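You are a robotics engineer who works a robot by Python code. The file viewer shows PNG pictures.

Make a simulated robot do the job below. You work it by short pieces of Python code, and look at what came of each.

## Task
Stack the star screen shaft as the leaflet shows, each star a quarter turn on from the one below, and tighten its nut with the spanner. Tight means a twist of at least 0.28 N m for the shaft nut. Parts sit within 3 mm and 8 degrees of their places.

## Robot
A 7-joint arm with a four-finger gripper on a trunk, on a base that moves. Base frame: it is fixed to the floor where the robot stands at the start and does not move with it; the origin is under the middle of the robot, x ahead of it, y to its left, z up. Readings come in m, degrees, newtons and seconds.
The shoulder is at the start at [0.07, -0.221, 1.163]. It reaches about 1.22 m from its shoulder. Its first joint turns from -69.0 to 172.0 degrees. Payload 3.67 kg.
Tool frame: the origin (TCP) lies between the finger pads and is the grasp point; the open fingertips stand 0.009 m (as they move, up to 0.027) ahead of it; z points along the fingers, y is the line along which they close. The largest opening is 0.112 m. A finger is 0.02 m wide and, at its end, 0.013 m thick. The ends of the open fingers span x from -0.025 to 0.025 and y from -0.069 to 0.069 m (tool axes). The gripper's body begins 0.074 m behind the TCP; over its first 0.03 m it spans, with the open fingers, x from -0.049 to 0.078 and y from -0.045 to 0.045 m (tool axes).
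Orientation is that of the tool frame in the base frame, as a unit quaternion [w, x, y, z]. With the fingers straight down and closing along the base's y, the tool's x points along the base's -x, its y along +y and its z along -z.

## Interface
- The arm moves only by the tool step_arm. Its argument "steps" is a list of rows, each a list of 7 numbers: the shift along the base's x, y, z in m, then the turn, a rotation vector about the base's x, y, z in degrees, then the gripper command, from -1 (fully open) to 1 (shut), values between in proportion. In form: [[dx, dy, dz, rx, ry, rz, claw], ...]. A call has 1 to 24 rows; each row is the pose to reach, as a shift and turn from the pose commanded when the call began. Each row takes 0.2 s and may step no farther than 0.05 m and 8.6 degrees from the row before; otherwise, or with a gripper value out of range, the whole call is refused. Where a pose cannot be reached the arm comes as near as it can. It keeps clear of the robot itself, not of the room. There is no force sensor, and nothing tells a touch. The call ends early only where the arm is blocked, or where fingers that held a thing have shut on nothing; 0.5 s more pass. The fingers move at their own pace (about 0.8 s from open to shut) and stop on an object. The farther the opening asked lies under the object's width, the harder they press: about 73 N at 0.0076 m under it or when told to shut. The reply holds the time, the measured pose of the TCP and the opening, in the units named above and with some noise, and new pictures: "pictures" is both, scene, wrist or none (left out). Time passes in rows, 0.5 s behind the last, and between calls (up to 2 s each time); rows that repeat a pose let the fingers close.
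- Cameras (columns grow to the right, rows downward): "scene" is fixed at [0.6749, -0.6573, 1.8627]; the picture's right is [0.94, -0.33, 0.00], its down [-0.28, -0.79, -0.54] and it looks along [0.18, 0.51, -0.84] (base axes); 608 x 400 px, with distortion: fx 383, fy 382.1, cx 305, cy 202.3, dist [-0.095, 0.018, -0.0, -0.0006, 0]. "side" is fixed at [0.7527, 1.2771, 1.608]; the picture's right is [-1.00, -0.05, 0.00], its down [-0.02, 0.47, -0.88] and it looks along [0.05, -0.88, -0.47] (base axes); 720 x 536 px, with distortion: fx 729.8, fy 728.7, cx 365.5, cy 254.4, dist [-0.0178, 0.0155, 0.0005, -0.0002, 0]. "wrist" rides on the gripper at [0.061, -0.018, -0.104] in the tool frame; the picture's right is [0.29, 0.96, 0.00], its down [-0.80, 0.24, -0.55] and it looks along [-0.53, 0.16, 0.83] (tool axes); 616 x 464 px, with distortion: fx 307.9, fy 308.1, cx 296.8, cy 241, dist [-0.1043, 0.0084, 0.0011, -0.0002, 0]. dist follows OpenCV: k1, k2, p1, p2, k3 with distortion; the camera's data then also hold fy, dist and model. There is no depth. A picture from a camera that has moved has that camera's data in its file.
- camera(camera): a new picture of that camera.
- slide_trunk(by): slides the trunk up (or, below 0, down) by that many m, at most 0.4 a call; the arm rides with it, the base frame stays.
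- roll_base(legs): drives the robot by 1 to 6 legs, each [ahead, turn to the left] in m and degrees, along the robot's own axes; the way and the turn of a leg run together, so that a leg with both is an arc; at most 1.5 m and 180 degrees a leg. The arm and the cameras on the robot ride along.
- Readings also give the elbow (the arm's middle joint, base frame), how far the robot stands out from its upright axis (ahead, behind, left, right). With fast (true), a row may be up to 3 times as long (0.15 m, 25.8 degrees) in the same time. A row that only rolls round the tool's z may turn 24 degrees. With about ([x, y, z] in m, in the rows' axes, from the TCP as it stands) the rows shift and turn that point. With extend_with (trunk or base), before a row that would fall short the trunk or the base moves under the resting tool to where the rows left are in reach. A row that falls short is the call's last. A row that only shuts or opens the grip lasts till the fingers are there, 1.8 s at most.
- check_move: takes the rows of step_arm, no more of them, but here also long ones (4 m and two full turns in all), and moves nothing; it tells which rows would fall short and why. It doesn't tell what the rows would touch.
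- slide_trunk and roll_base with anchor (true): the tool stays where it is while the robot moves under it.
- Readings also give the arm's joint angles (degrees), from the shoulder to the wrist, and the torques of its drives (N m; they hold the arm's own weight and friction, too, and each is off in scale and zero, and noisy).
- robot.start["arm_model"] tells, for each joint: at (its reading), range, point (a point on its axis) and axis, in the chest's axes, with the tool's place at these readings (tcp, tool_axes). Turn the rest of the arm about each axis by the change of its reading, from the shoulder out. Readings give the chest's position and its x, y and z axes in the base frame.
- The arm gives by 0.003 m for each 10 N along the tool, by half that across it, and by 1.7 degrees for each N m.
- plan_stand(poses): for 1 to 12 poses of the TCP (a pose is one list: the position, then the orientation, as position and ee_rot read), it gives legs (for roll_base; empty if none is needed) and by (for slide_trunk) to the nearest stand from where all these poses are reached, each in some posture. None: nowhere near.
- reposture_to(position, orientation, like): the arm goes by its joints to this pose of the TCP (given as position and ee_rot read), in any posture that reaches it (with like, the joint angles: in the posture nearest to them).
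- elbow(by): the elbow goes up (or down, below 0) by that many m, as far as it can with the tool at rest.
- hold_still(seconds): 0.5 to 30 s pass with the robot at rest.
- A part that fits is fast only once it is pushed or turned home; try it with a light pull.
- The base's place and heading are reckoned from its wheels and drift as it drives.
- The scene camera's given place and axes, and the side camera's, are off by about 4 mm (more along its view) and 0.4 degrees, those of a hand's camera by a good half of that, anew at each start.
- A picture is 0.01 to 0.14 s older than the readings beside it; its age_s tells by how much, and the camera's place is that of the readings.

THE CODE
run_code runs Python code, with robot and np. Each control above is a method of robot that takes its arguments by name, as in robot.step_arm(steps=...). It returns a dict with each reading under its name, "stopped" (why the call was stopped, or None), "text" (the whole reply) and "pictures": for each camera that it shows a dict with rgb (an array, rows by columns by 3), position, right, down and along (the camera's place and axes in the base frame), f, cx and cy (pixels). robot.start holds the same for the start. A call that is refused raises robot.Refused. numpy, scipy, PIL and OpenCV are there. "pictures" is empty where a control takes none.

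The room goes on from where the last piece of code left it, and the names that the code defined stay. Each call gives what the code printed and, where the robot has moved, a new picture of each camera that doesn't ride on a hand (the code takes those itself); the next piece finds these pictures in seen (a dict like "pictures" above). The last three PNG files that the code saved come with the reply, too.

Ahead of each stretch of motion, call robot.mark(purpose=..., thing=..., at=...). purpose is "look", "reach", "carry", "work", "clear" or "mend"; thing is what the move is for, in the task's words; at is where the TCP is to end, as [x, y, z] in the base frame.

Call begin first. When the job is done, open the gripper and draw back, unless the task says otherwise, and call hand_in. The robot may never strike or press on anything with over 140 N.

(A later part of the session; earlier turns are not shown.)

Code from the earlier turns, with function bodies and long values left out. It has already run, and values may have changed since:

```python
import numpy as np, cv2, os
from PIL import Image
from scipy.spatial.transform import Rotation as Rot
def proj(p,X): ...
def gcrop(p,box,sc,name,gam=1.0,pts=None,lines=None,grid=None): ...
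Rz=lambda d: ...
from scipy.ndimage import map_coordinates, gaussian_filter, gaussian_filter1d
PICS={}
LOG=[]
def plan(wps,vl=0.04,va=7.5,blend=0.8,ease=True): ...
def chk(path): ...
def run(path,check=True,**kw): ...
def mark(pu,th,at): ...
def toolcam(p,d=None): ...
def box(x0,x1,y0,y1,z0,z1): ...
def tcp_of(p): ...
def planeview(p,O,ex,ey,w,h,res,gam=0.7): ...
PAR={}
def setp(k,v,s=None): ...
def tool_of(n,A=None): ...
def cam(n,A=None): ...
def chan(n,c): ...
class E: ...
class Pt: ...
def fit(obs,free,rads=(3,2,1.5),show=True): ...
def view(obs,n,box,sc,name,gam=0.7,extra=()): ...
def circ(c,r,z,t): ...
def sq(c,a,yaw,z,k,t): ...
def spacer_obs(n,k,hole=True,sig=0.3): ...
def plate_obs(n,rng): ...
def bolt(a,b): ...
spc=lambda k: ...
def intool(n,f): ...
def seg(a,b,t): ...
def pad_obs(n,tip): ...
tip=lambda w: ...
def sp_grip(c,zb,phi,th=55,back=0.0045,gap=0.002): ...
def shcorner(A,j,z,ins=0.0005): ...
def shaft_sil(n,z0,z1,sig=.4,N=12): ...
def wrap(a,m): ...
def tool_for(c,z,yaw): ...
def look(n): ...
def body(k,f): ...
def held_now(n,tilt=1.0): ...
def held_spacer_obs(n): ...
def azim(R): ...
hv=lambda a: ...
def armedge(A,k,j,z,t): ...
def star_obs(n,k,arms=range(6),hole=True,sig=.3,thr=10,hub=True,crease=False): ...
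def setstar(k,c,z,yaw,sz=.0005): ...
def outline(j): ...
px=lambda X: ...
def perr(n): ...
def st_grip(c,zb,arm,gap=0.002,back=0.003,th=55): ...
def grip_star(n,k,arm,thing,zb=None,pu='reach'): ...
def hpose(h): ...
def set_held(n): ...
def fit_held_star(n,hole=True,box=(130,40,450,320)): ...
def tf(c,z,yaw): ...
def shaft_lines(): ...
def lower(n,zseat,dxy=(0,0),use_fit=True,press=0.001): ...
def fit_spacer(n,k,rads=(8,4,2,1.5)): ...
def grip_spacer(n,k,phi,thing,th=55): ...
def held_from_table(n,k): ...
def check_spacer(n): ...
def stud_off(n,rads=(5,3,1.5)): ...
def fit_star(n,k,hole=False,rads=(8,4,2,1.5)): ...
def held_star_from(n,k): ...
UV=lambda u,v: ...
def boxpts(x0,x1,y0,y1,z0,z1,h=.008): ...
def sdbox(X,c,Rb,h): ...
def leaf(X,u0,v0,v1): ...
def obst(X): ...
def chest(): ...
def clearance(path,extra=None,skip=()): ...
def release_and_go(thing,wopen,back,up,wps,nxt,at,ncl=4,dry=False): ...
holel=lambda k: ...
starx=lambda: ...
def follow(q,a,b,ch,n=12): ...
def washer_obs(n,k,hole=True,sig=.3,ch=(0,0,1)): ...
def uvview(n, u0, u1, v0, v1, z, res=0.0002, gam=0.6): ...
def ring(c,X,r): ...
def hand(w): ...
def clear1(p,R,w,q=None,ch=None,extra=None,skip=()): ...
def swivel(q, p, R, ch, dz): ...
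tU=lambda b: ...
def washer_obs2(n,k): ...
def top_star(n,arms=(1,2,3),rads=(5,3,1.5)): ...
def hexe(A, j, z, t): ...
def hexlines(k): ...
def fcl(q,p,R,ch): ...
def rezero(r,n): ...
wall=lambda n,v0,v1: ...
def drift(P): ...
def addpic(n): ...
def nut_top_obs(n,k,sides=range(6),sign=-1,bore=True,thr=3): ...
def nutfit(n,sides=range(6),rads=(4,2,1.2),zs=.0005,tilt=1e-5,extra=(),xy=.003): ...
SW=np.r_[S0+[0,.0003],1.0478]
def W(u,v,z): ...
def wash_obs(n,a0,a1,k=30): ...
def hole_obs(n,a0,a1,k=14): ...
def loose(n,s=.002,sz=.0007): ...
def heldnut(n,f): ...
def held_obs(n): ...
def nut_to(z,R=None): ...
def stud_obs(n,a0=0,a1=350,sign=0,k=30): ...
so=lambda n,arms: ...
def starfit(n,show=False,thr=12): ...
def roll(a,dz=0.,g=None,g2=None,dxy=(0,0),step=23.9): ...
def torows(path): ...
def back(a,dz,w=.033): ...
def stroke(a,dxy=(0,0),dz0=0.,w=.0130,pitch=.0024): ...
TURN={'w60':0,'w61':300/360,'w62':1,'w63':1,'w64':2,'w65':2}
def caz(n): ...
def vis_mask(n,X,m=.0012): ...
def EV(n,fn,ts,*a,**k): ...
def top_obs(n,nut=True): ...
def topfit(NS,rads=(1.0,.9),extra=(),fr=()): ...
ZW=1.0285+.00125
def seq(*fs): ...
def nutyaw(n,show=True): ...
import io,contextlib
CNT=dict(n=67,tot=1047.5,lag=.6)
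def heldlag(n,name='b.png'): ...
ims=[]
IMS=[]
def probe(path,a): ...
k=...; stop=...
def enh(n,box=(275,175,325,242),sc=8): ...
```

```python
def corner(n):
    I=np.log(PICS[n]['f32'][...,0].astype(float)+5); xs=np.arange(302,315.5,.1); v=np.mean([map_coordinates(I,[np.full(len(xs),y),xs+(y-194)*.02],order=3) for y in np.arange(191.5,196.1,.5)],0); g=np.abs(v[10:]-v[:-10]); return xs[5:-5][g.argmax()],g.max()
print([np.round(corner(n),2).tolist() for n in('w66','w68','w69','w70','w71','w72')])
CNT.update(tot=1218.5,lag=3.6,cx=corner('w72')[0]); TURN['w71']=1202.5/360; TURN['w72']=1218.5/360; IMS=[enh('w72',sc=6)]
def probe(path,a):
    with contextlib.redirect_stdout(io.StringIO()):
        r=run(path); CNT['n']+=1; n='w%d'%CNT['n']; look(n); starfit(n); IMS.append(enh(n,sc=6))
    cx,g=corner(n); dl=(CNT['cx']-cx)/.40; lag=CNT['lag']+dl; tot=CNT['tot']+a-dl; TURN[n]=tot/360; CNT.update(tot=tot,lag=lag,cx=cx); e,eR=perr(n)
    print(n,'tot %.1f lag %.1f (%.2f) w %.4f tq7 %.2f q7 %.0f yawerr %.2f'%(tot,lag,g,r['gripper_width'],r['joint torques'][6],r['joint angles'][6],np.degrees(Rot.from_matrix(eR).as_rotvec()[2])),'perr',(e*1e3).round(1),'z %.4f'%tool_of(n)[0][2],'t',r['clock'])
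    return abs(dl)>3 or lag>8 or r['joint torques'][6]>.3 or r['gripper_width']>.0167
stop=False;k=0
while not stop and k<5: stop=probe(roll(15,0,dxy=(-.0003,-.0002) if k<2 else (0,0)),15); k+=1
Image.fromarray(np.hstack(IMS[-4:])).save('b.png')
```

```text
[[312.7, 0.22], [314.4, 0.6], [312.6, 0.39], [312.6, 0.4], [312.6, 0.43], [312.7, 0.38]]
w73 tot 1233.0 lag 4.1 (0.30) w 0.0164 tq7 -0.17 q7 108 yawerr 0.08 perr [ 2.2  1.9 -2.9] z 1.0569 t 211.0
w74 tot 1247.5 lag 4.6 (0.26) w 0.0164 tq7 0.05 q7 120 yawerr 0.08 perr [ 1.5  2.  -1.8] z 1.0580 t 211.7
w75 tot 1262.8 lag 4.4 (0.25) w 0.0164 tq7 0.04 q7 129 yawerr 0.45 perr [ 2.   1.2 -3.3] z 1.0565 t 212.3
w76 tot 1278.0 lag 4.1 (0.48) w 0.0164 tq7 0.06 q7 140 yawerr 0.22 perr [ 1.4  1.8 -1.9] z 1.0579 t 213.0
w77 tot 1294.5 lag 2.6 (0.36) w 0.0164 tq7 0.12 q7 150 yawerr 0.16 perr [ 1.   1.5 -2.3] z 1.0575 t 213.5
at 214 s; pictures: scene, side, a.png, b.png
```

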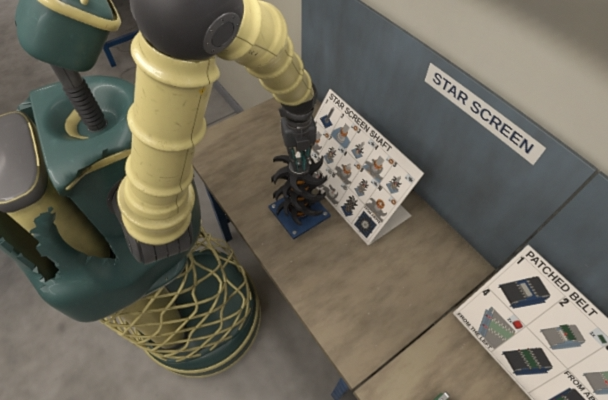

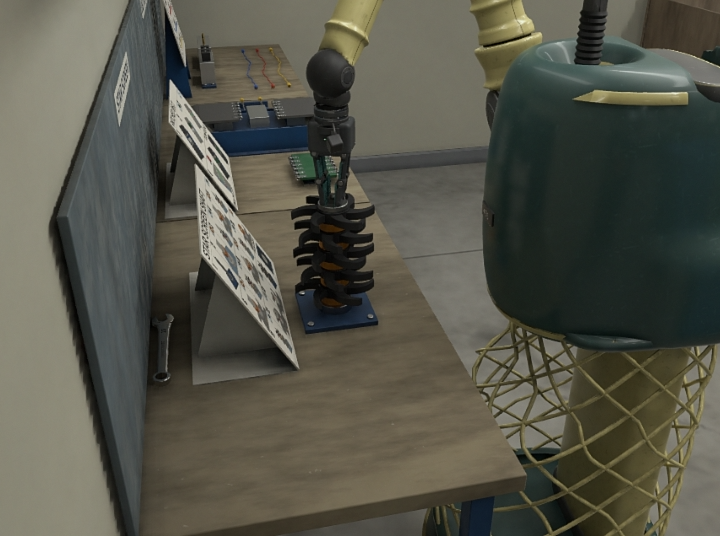

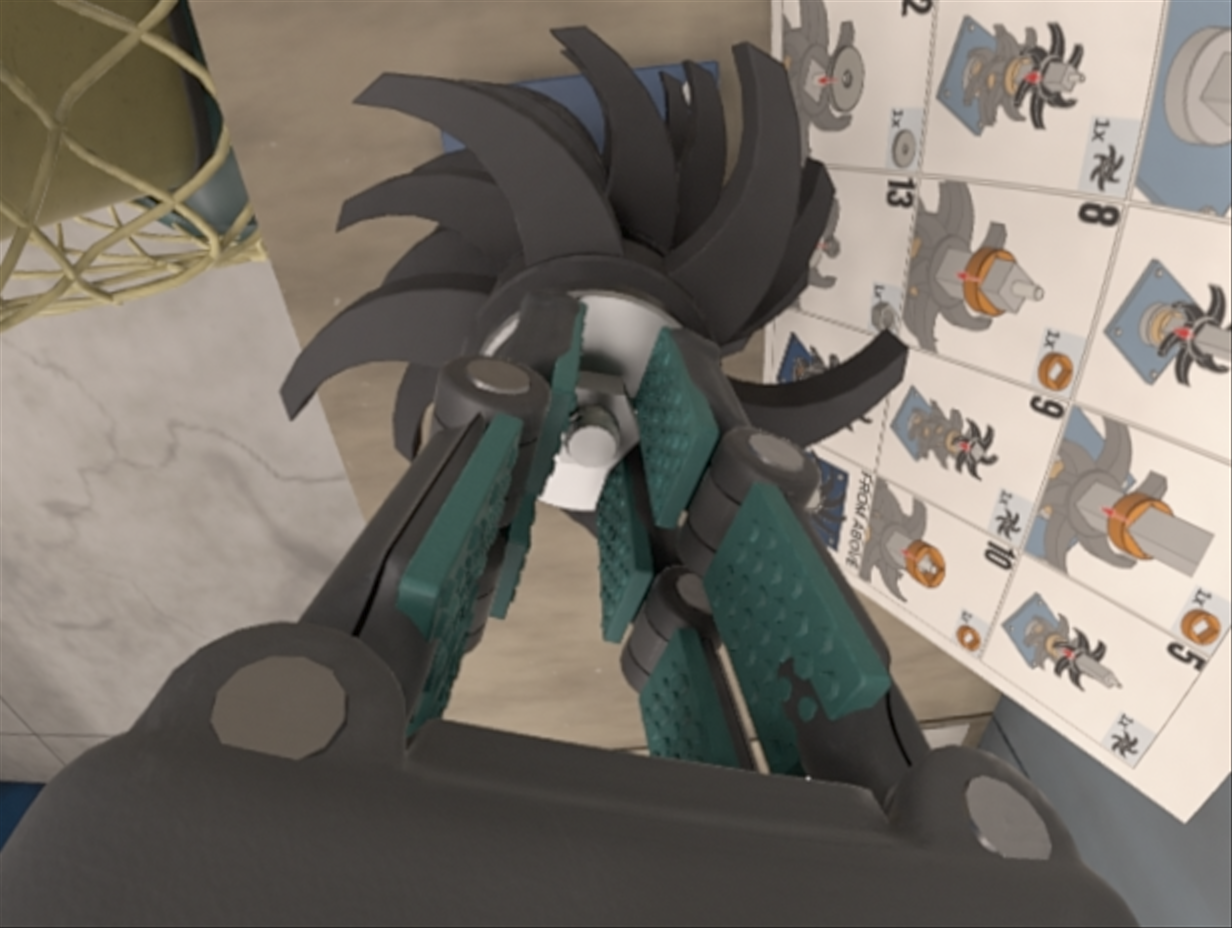

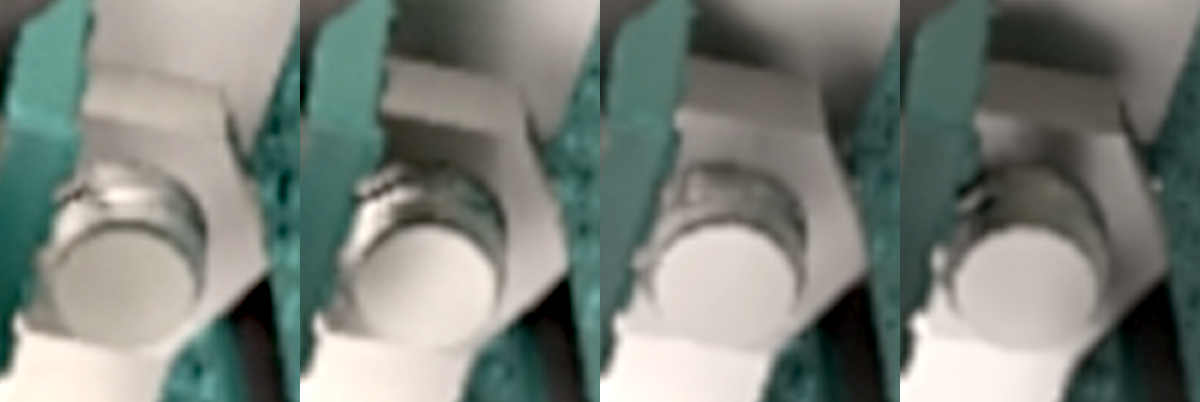

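```python
ims=[]
for n in ('w74','w75','w76','w77'): x,im=heldlag(n); print(n,x.round(2)); ims.append(im)
Image.fromarray(np.hstack(ims)).save('b.png')
for a in (15,25,35,45,60): print(a,chk(roll(a))[:120])
```

```text
w74 [-0.01 27.34  5.12]
w75 [-0.06 27.26  5.45]
w76 [ 0.   27.53  5.83]
w77 [-0.01 27.08  6.7 ]
15 every row is in reach
25 every row is in reach
35 every row is in reach
45 every row is in reach
60 would fall short: row 3 (row 3: joint 1, 7 at its end (1 is at the shoulder); short by 0.003 m and 14.0 degrees; another
at 214 s; pictures: scene, side, b.png
```

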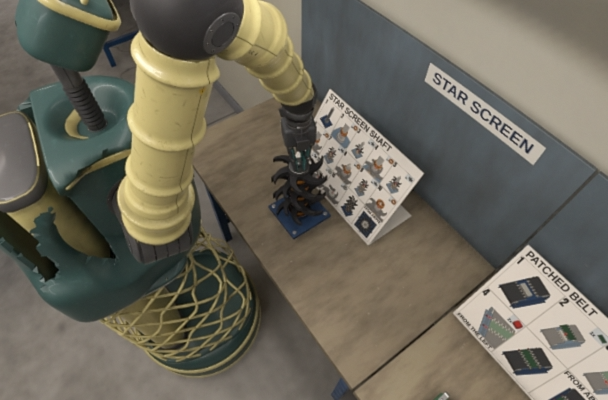

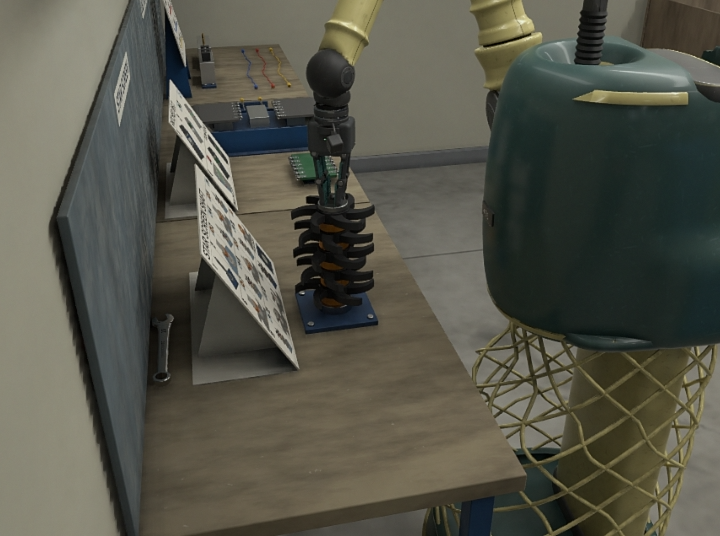

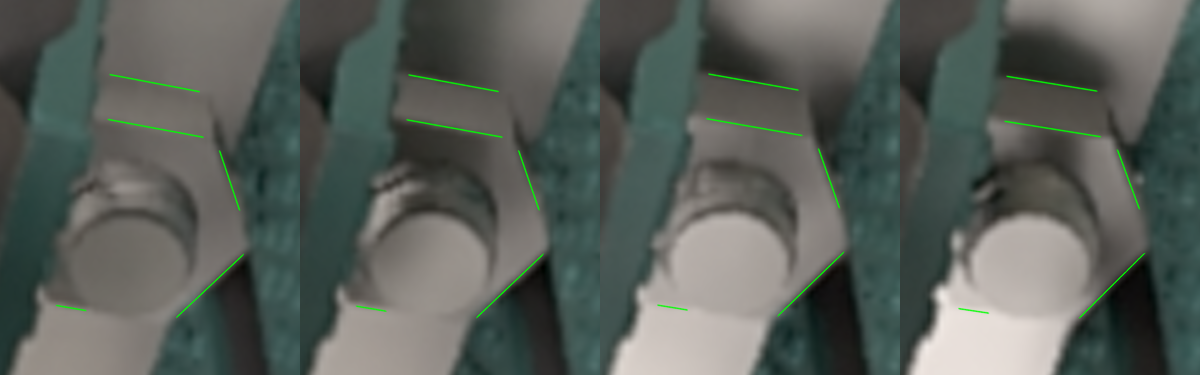

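```python
CNT.update(tot=1290.4,lag=6.7); TURN.update(w74=1247/360,w75=1261.7/360,w76=1276.3/360,w77=1290.4/360); IMS=[]
def probe(path,a):
    with contextlib.redirect_stdout(io.StringIO()):
        r=run(path); CNT['n']+=1; n='w%d'%CNT['n']; look(n); starfit(n); x,im=heldlag(n); lag=x[2]; IMS.append(im)
    dl=lag-CNT['lag']; tot=CNT['tot']+a-dl; TURN[n]=tot/360; CNT.update(tot=tot,lag=lag); e,eR=perr(n)
    print(n,'tot %.1f lag %.1f w %.4f tq7 %.2f q7 %.0f yawerr %.2f'%(tot,lag,r['gripper_width'],r['joint torques'][6],r['joint angles'][6],np.degrees(Rot.from_matrix(eR).as_rotvec()[2])),'perr',(e*1e3).round(1),'z %.4f'%tool_of(n)[0][2],'t',r['clock'])
    return dl>3 or lag>11 or r['joint torques'][6]>.3 or r['gripper_width']>.0168
stop=False;k=0
while not stop and k<3: stop=probe(roll(12),12); k+=1
Image.fromarray(np.hstack(IMS[-4:])).save('b.png')
```

```text
w78 tot 1303.8 lag 5.3 w 0.0164 tq7 0.02 q7 156 yawerr 0.28 perr [ 0.5  0.7 -3.7] z 1.0561 t 214.1
w79 tot 1311.8 lag 9.3 w 0.0164 tq7 0.11 q7 161 yawerr 0.27 perr [-0.6  1.1 -3.4] z 1.0564 t 214.6
at 215 s; pictures: scene, side, a.png, b.png
```

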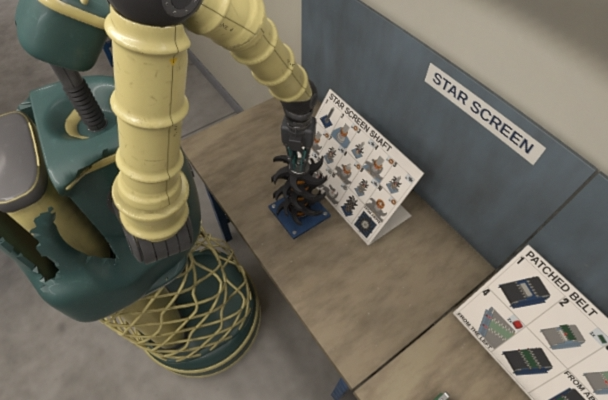

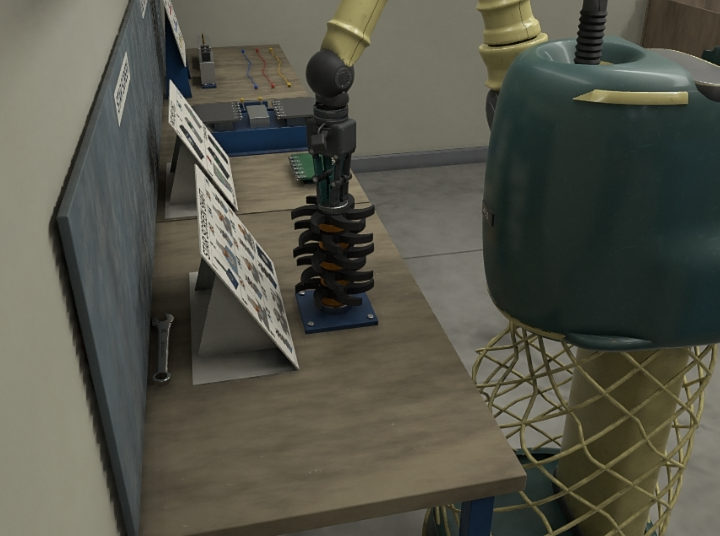

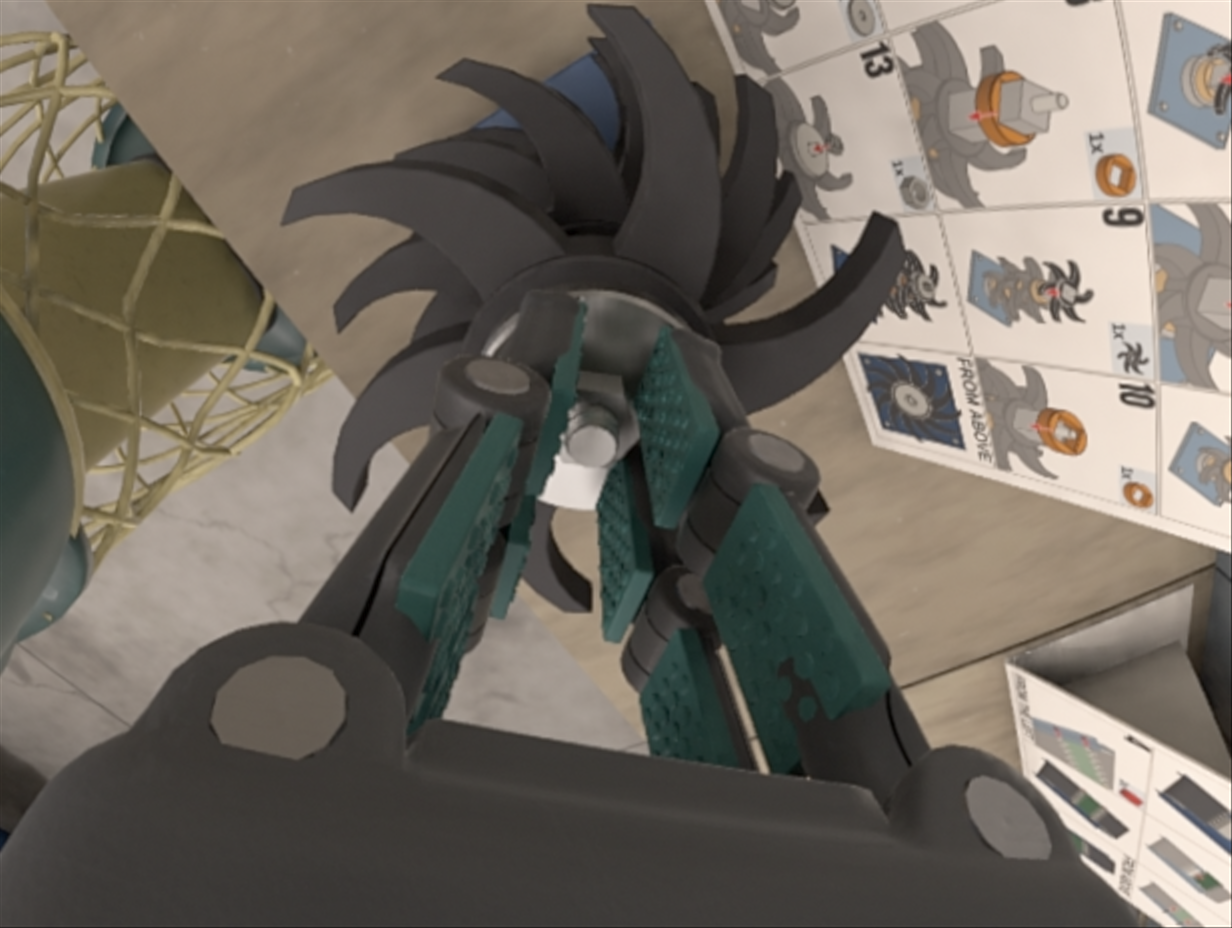

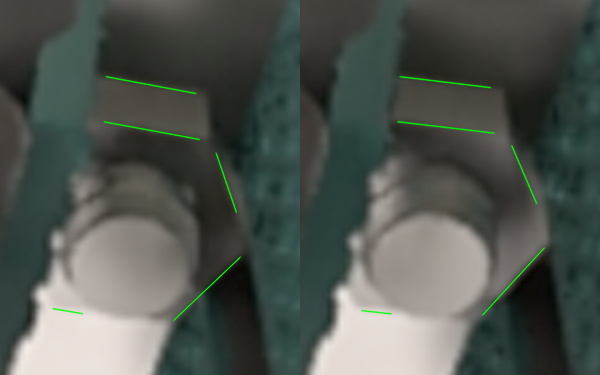

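```python
stop=probe(roll(7),7)
Image.fromarray(np.hstack([enh(n,sc=6) for n in('w77','w78','w79','w80')])).save('c.png'); Image.fromarray(np.hstack(IMS[-4:])).save('b.png')
```

```text
w80 tot 1319.7 lag 8.4 w 0.0164 tq7 0.08 q7 161 yawerr 0.46 perr [ 0.5  1.7 -2.1] z 1.0577 t 215.1
at 215 s; pictures: scene, side, a.png, c.png, b.png
```

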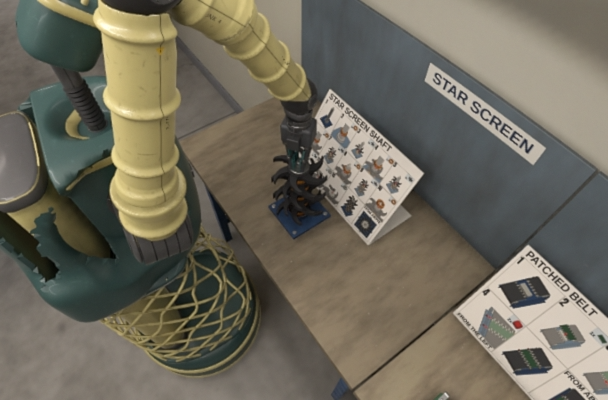

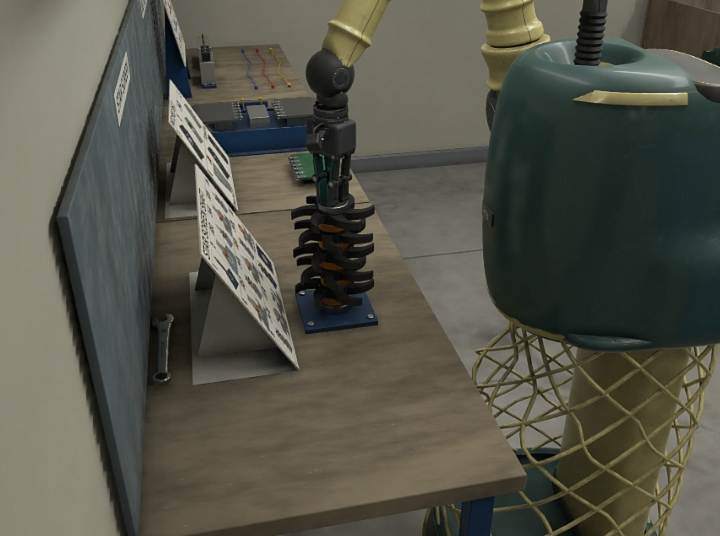

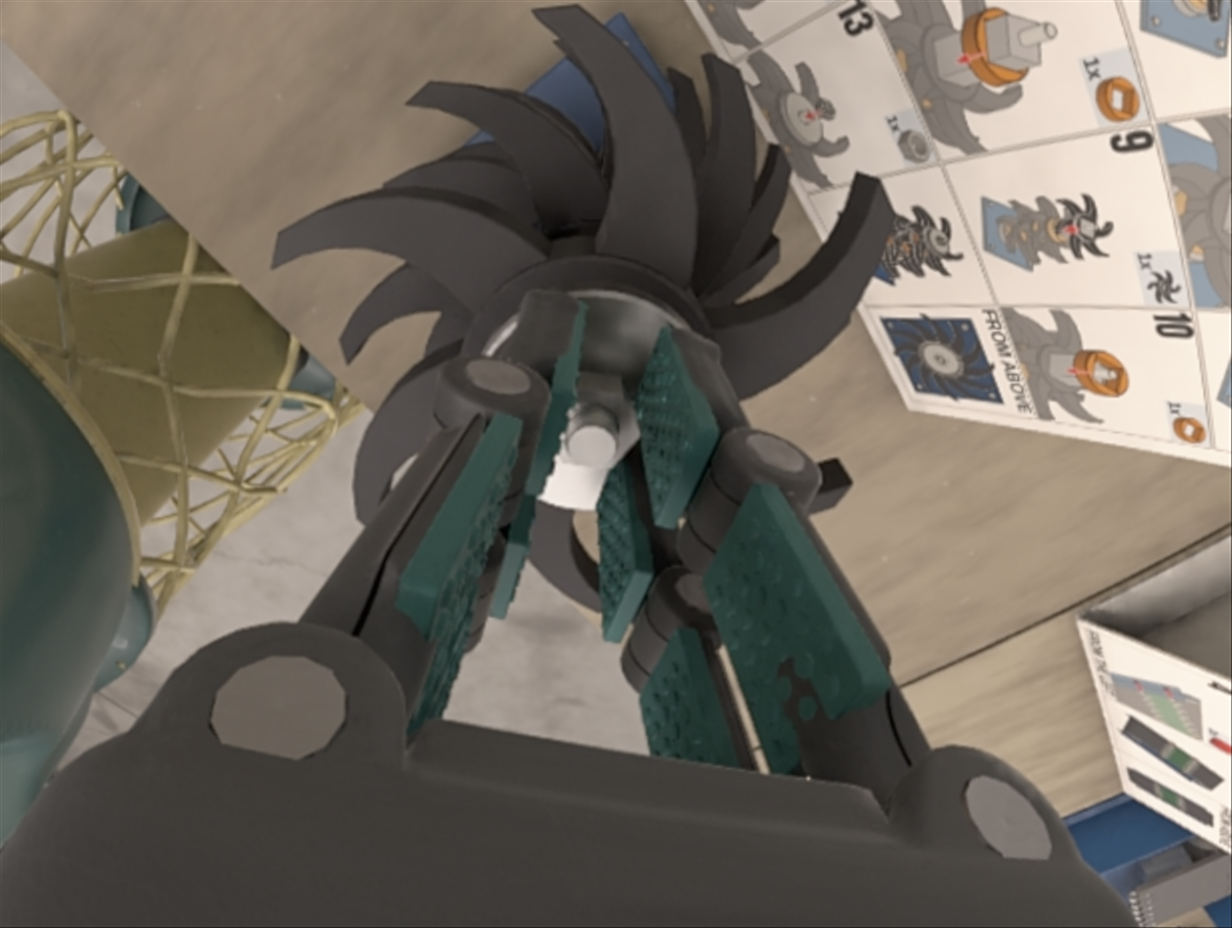

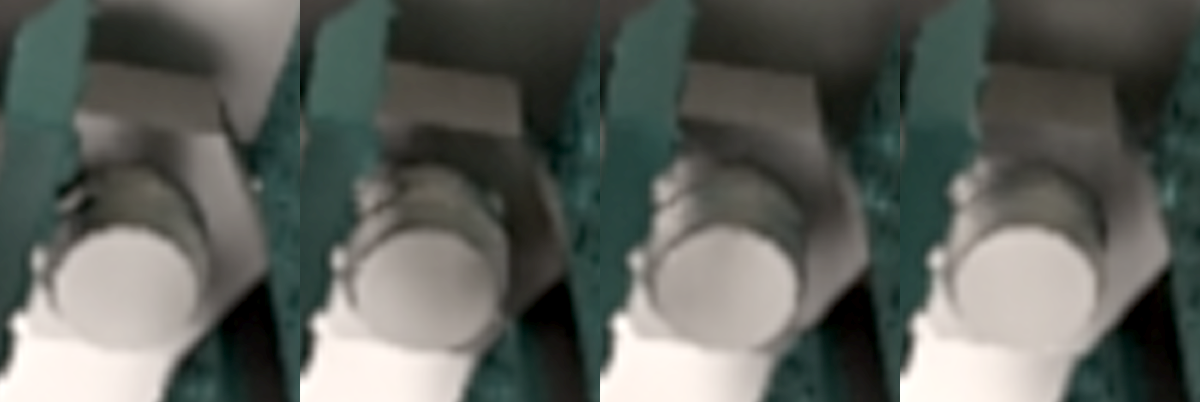

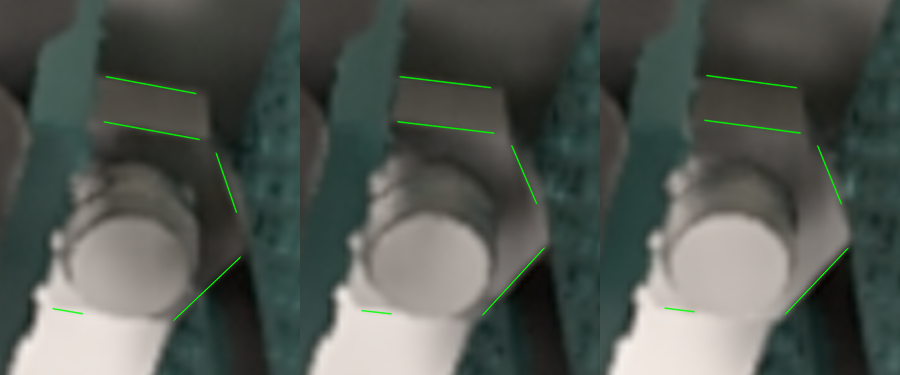

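```python
path=back(188.5,0.0); r=run(path); CNT['n']=81; look('w81'); o=starfit('w81'); TURN['w81']=1319/360; CNT['lag']=nutyaw('w81')
NS=['w60','w61','w62','w63','w64','w65','w66','w67','w81']; o=topfit(NS); view(o,'w81',(230,130,370,270),7,'b.png'); gcrop(PICS['w81'],(230,130,370,270),7,'c.png',.8);
```

```text
t 217.8 stop None p [0.8855, -0.0175, 1.0596] err mm [-2.3 -3.3 -0.2] deg [ 0.2  -0.04  0.11] w 0.0331 
  q [149.0, 38.6, 42.8, 138.7, -60.3, -59.3, 23.6] tq [29.86, -6.6, 9.76, -8.45, 0.11, -0.18, 0.1] chest [0.4008, 0.0214, 1.1628]
cam-derived err [-0.8 -0.7 -1.2] [ 0.09 -0.08  0.13]
TCP - stud axis mm [-0.98  0.46] z 1.0584 perr [-0.05  2.15 -1.42]
w81 nut turned 1316.7 lag 2.9
rms 0.56 567
  wb [-0.26, -0.83, 29.01, 1.07, -0.0] +- [0.04, 0.03, 0.06, 0.03, 0.01]
  nz [1036.13, 1.75] +- [0.12, 0.05]
  sz [1047.34] +- [0.18]
  sr [5.02] +- [0.06]
  nd [19.1, 9.6, 6.0] +- [0.05, 0.01, 0.3]
gap0 6.378664027726355 now -0.015943387081350513 [1.0649, 1.0634, 1.0626, 1.0627, 1.0598, 1.0603, 1.0576, 1.0596, 1.0565] [31.1, 30.6, 31.6, 30.7, 32.1, 31.5, 3.3, 3.2, 32.8]
at 218 s; pictures: scene, side, a.png, b.png, c.png
```

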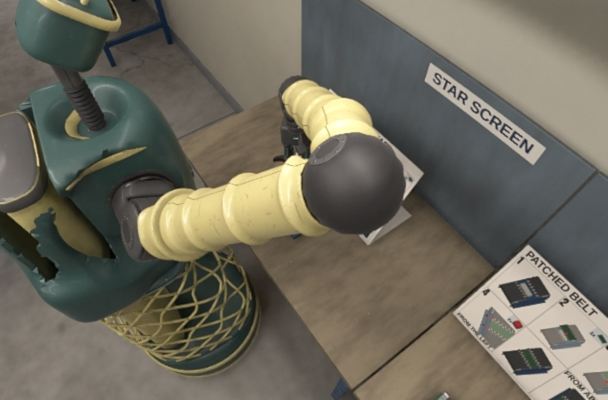

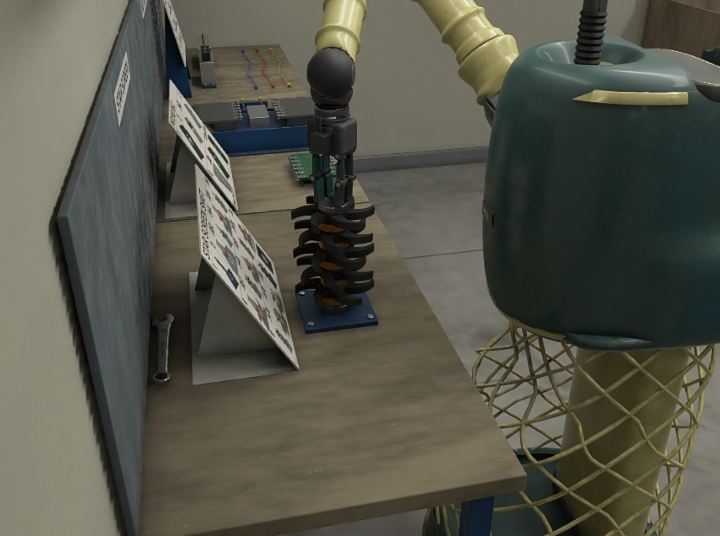

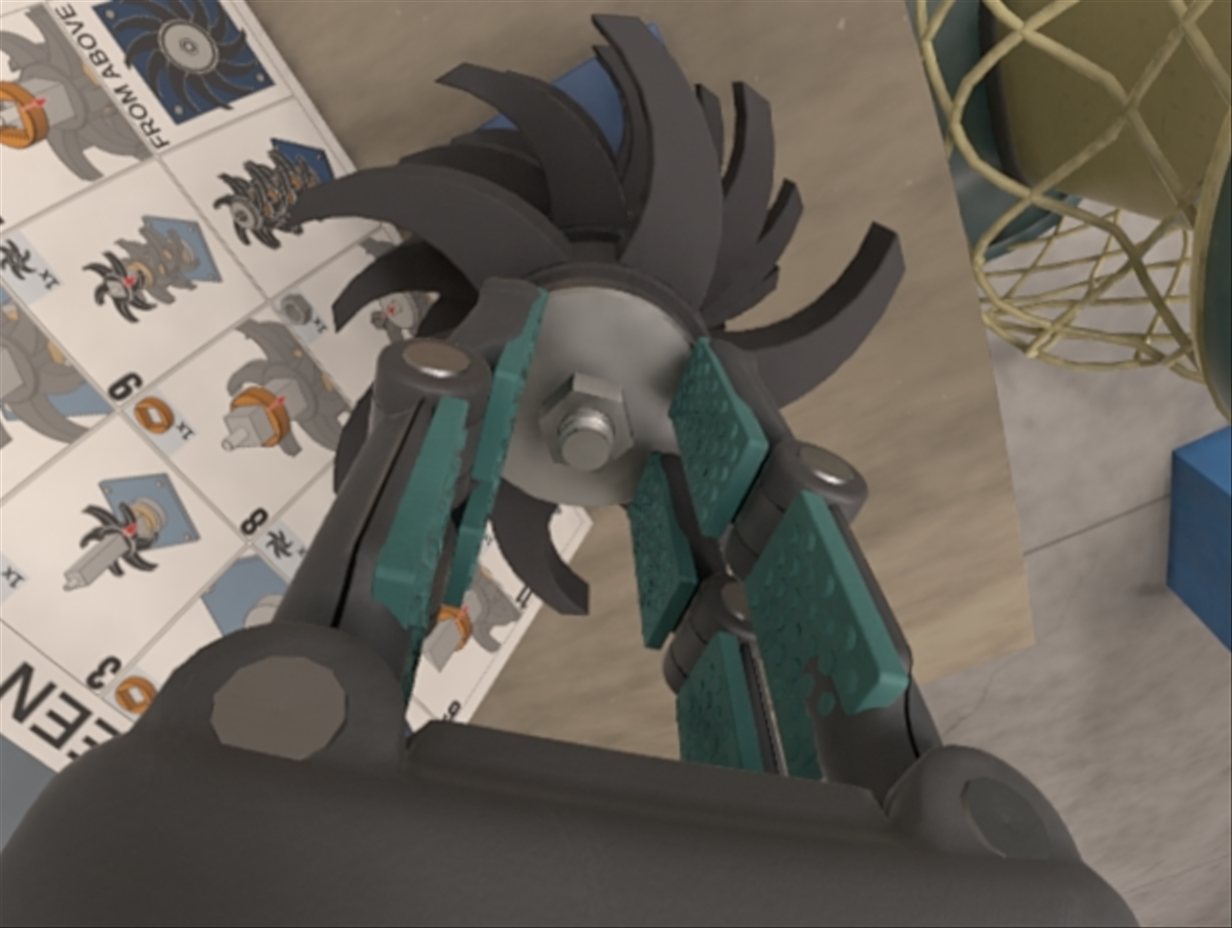

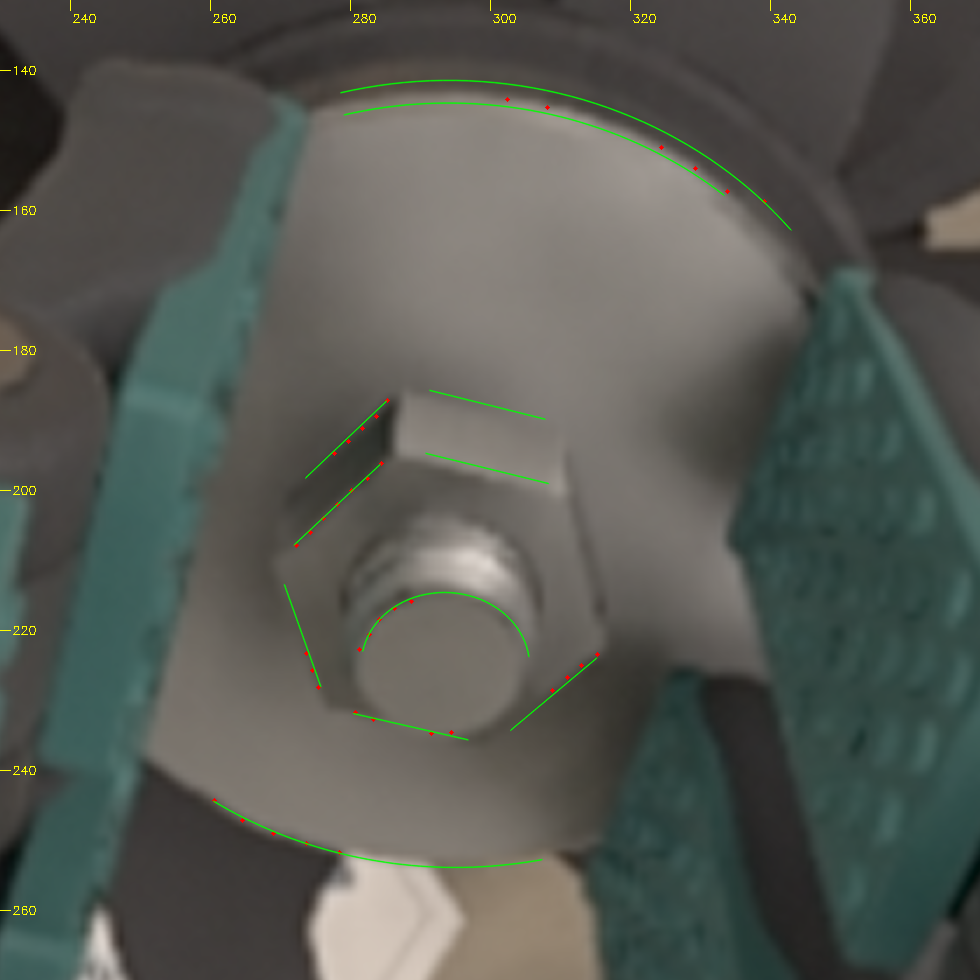

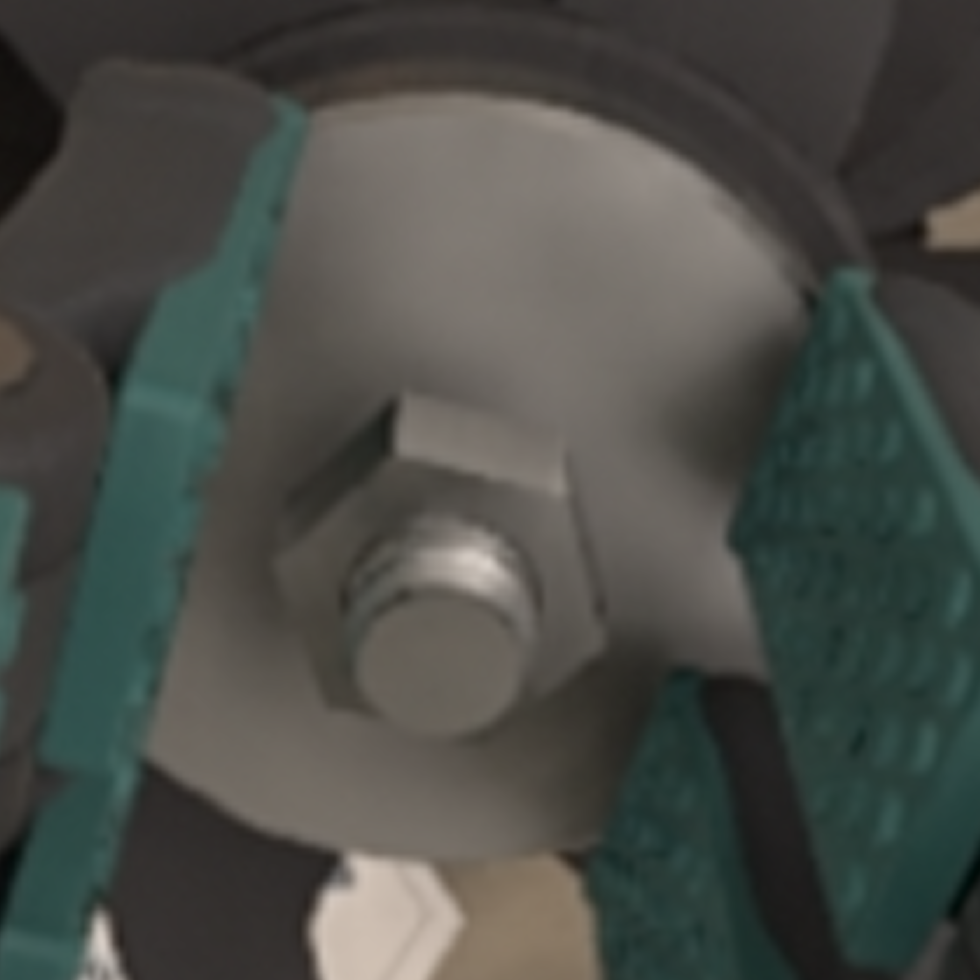

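```python
starfit('w81'); CNT.update(tot=1319.,lag=.5,cx=314.3); IMS=[]
def probe(path,a):
    with contextlib.redirect_stdout(io.StringIO()):
        r=run(path); CNT['n']+=1; n='w%d'%CNT['n']; look(n); starfit(n); x,im=heldlag(n); IMS.append(enh(n,sc=6))
    cx,g=corner(n); l2=(314.3-cx)/.5; lag=x[2] if abs(x[2]-CNT['lag'])<abs(l2-CNT['lag']) else l2
    dl=lag-CNT['lag']; tot=CNT['tot']+a-dl; TURN[n]=tot/360; old=CNT['lag']; CNT.update(tot=tot,lag=lag); e,eR=perr(n)
    print(n,'tot %.1f lag %.1f/%.1f w %.4f tq7 %.2f q7 %.0f yawerr %.2f'%(tot,x[2],l2,r['gripper_width'],r['joint torques'][6],r['joint angles'][6],np.degrees(Rot.from_matrix(eR).as_rotvec()[2])),'perr',(e*1e3).round(1),'z %.4f'%tool_of(n)[0][2],'t',r['clock'])
    return max(abs(x[2]-old),abs(l2-old))>3.5 or lag>10 or r['joint torques'][6]>.3 or r['gripper_width']>.0167
stop=probe(stroke(18,dxy=(.0004,-.0003),w=.0153,pitch=0),18);k=0
while not stop and k<7: stop=probe(roll(16),16); k+=1
Image.fromarray(np.hstack(IMS[-4:])).save('b.png')
```

```text
TCP - stud axis mm [-0.86  0.38] z 1.0586 perr [ 0.06  2.07 -1.23]
w82 tot 1332.7 lag 4.9/4.8 w 0.0162 tq7 0.14 q7 40 yawerr 0.22 perr [ 1.   4.  -4.5] z 1.0553 t 219.3
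at 219 s; pictures: scene, side, a.png, b.png
```

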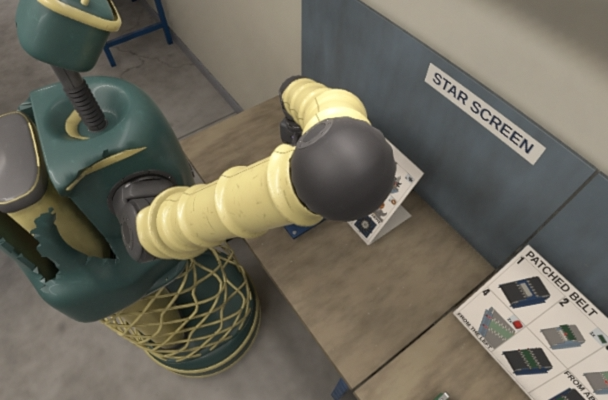

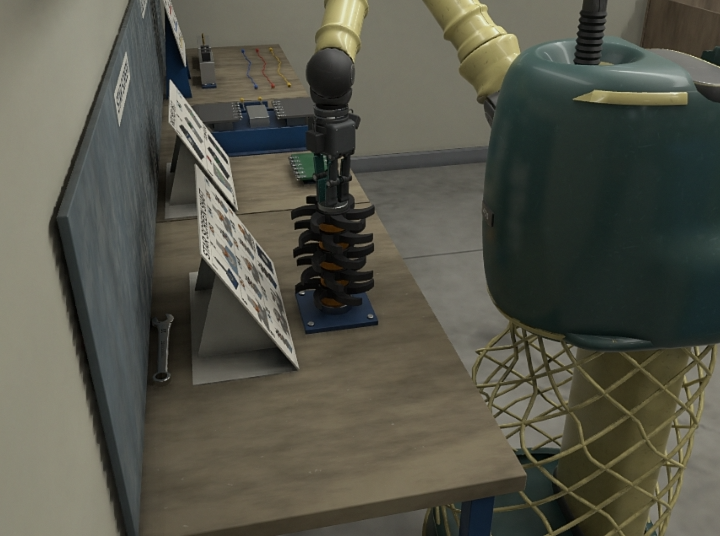

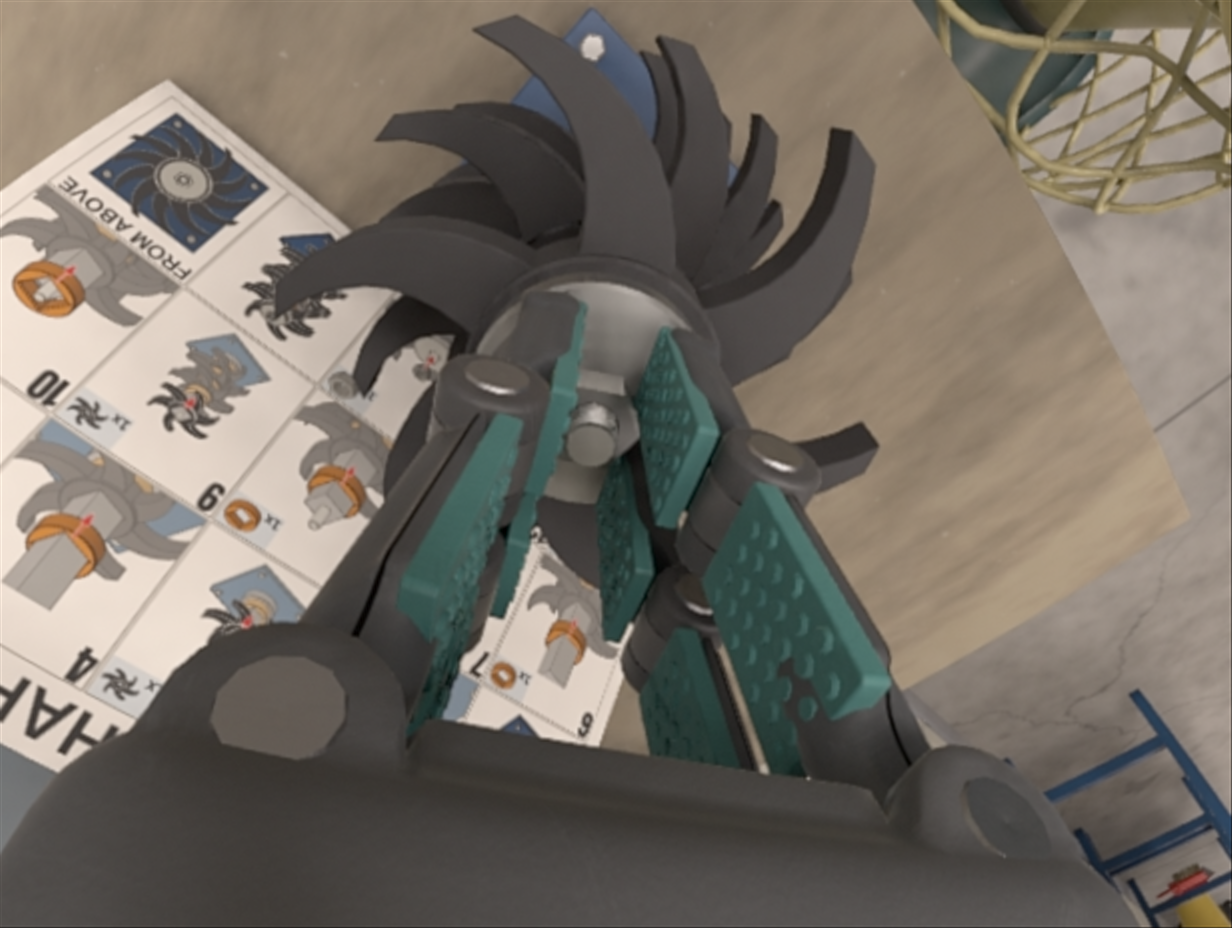

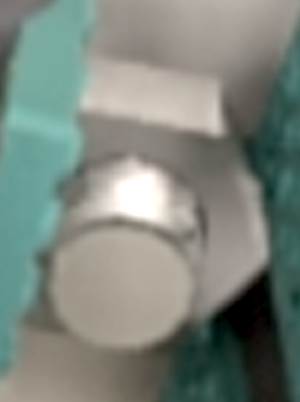

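```python
stop=False;k=0
while not stop and k<8: stop=probe(roll(14),14); k+=1
Image.fromarray(np.hstack(IMS[-4:])).save('b.png')
```

```text
w83 tot 1345.5 lag 9.4/6.0 w 0.0162 tq7 0.07 q7 52 yawerr 0.62 perr [ 1.7  3.8 -1.9] z 1.0579 t 219.8
at 220 s; pictures: scene, side, a.png, b.png
```

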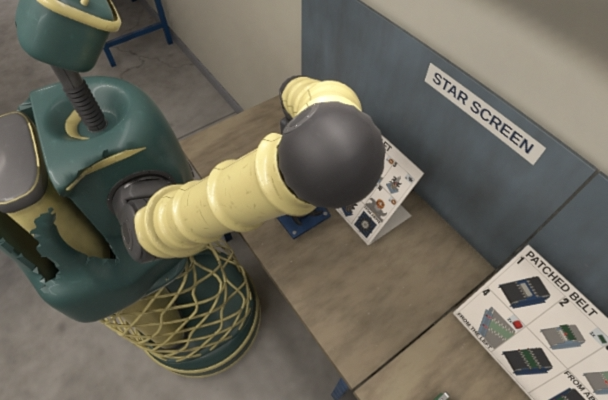

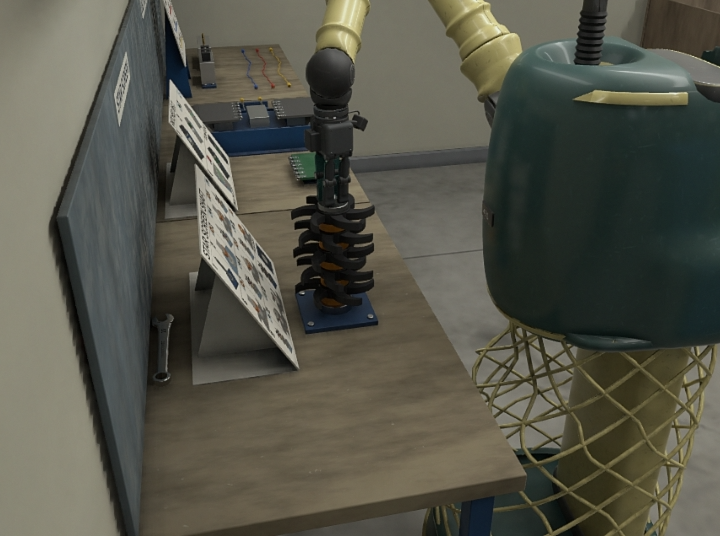

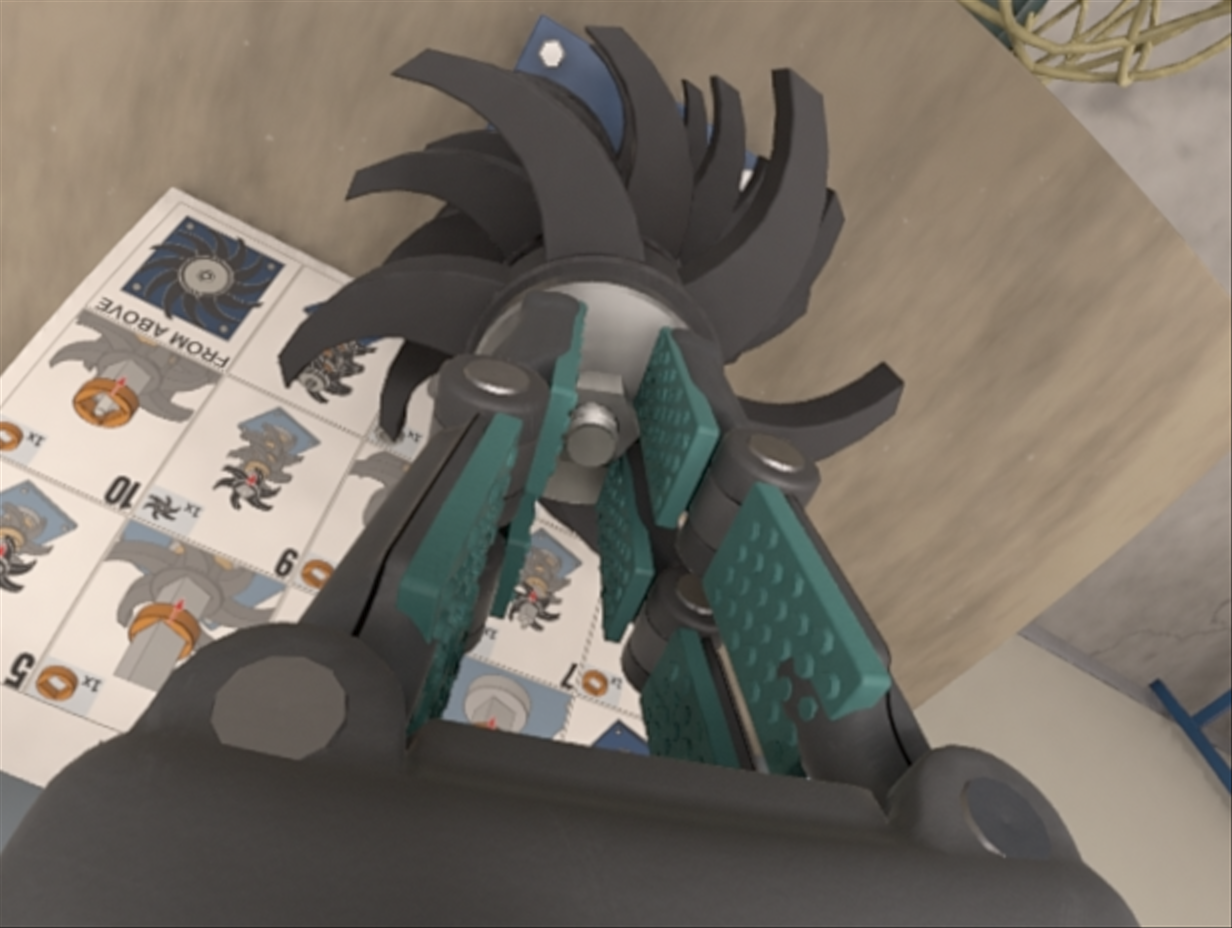

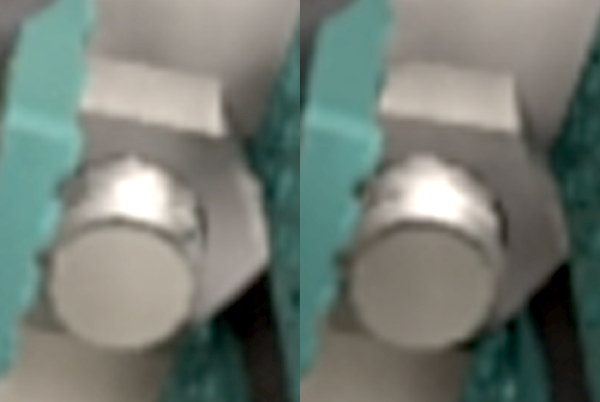

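```python
for L in LOG[-12:]: print(L['clock'],L['position'],L['joint torques'],L['gripper_width'])
o=starfit('w83',show=True); view(o+top_obs('w83',nut=False)[:0],'w83',(120,0,470,270),3.5,'b.png',extra=[circ(SW[:2]+PAR['wb'][:2],.029,ZW-.0011,np.linspace(0,6.3,60)),circ(SW,.005,1.0473,np.linspace(0,6.3,30))]);
```

```text
210.4 [0.887, -0.0152, 1.0584] [29.06, -4.39, 7.33, -11.32, -0.7, 0.29, 0.1] 0.0164
211.0 [0.8871, -0.0154, 1.0583] [28.9, -2.81, 6.74, -11.03, -0.8, -0.69, -0.17] 0.0164
211.7 [0.8869, -0.0155, 1.0583] [27.75, -2.86, 5.32, -9.82, -0.53, -1.36, 0.05] 0.0164
212.3 [0.887, -0.0155, 1.0583] [27.02, -0.28, 4.97, -8.71, -0.34, -0.73, 0.04] 0.0164
213.0 [0.887, -0.0156, 1.0583] [27.13, -0.25, 3.42, -9.47, -0.34, -0.72, 0.06] 0.0164
213.5 [0.8868, -0.0155, 1.0581] [24.91, 0.0, 3.49, -9.09, 0.08, -0.88, 0.12] 0.0164
214.1 [0.8868, -0.0154, 1.0582] [25.36, 1.72, 2.83, -9.11, 0.05, -0.74, 0.02] 0.0164
214.6 [0.8869, -0.0153, 1.0582] [25.36, 3.82, 3.27, -9.45, 0.3, -0.39, 0.11] 0.0164
215.1 [0.8869, -0.0154, 1.0582] [24.77, 3.32, -0.02, -9.65, -0.16, -0.43, 0.08] 0.0164
217.8 [0.8855, -0.0175, 1.0596] [29.86, -6.6, 9.76, -8.45, 0.11, -0.18, 0.1] 0.0331
219.3 [0.887, -0.0165, 1.0594] [29.23, -5.51, 8.47, -5.48, 0.4, -1.08, 0.14] 0.0162
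219.8 [0.8871, -0.0164, 1.0592] [28.41, -5.84, 9.68, -7.95, -0.16, -0.68, 0.07] 0.0162
rms 1.16 31
  c_w83 [2.64, 3.03, -0.66, -0.21, -0.87, 4.14] +- [0.08, 0.08, 0.22, 0.87, 0.86, 0.85]
TCP - stud axis mm [1.1  1.78] z 1.0579 perr [ 1.62  3.77 -1.87]
at 220 s; pictures: b.png
```

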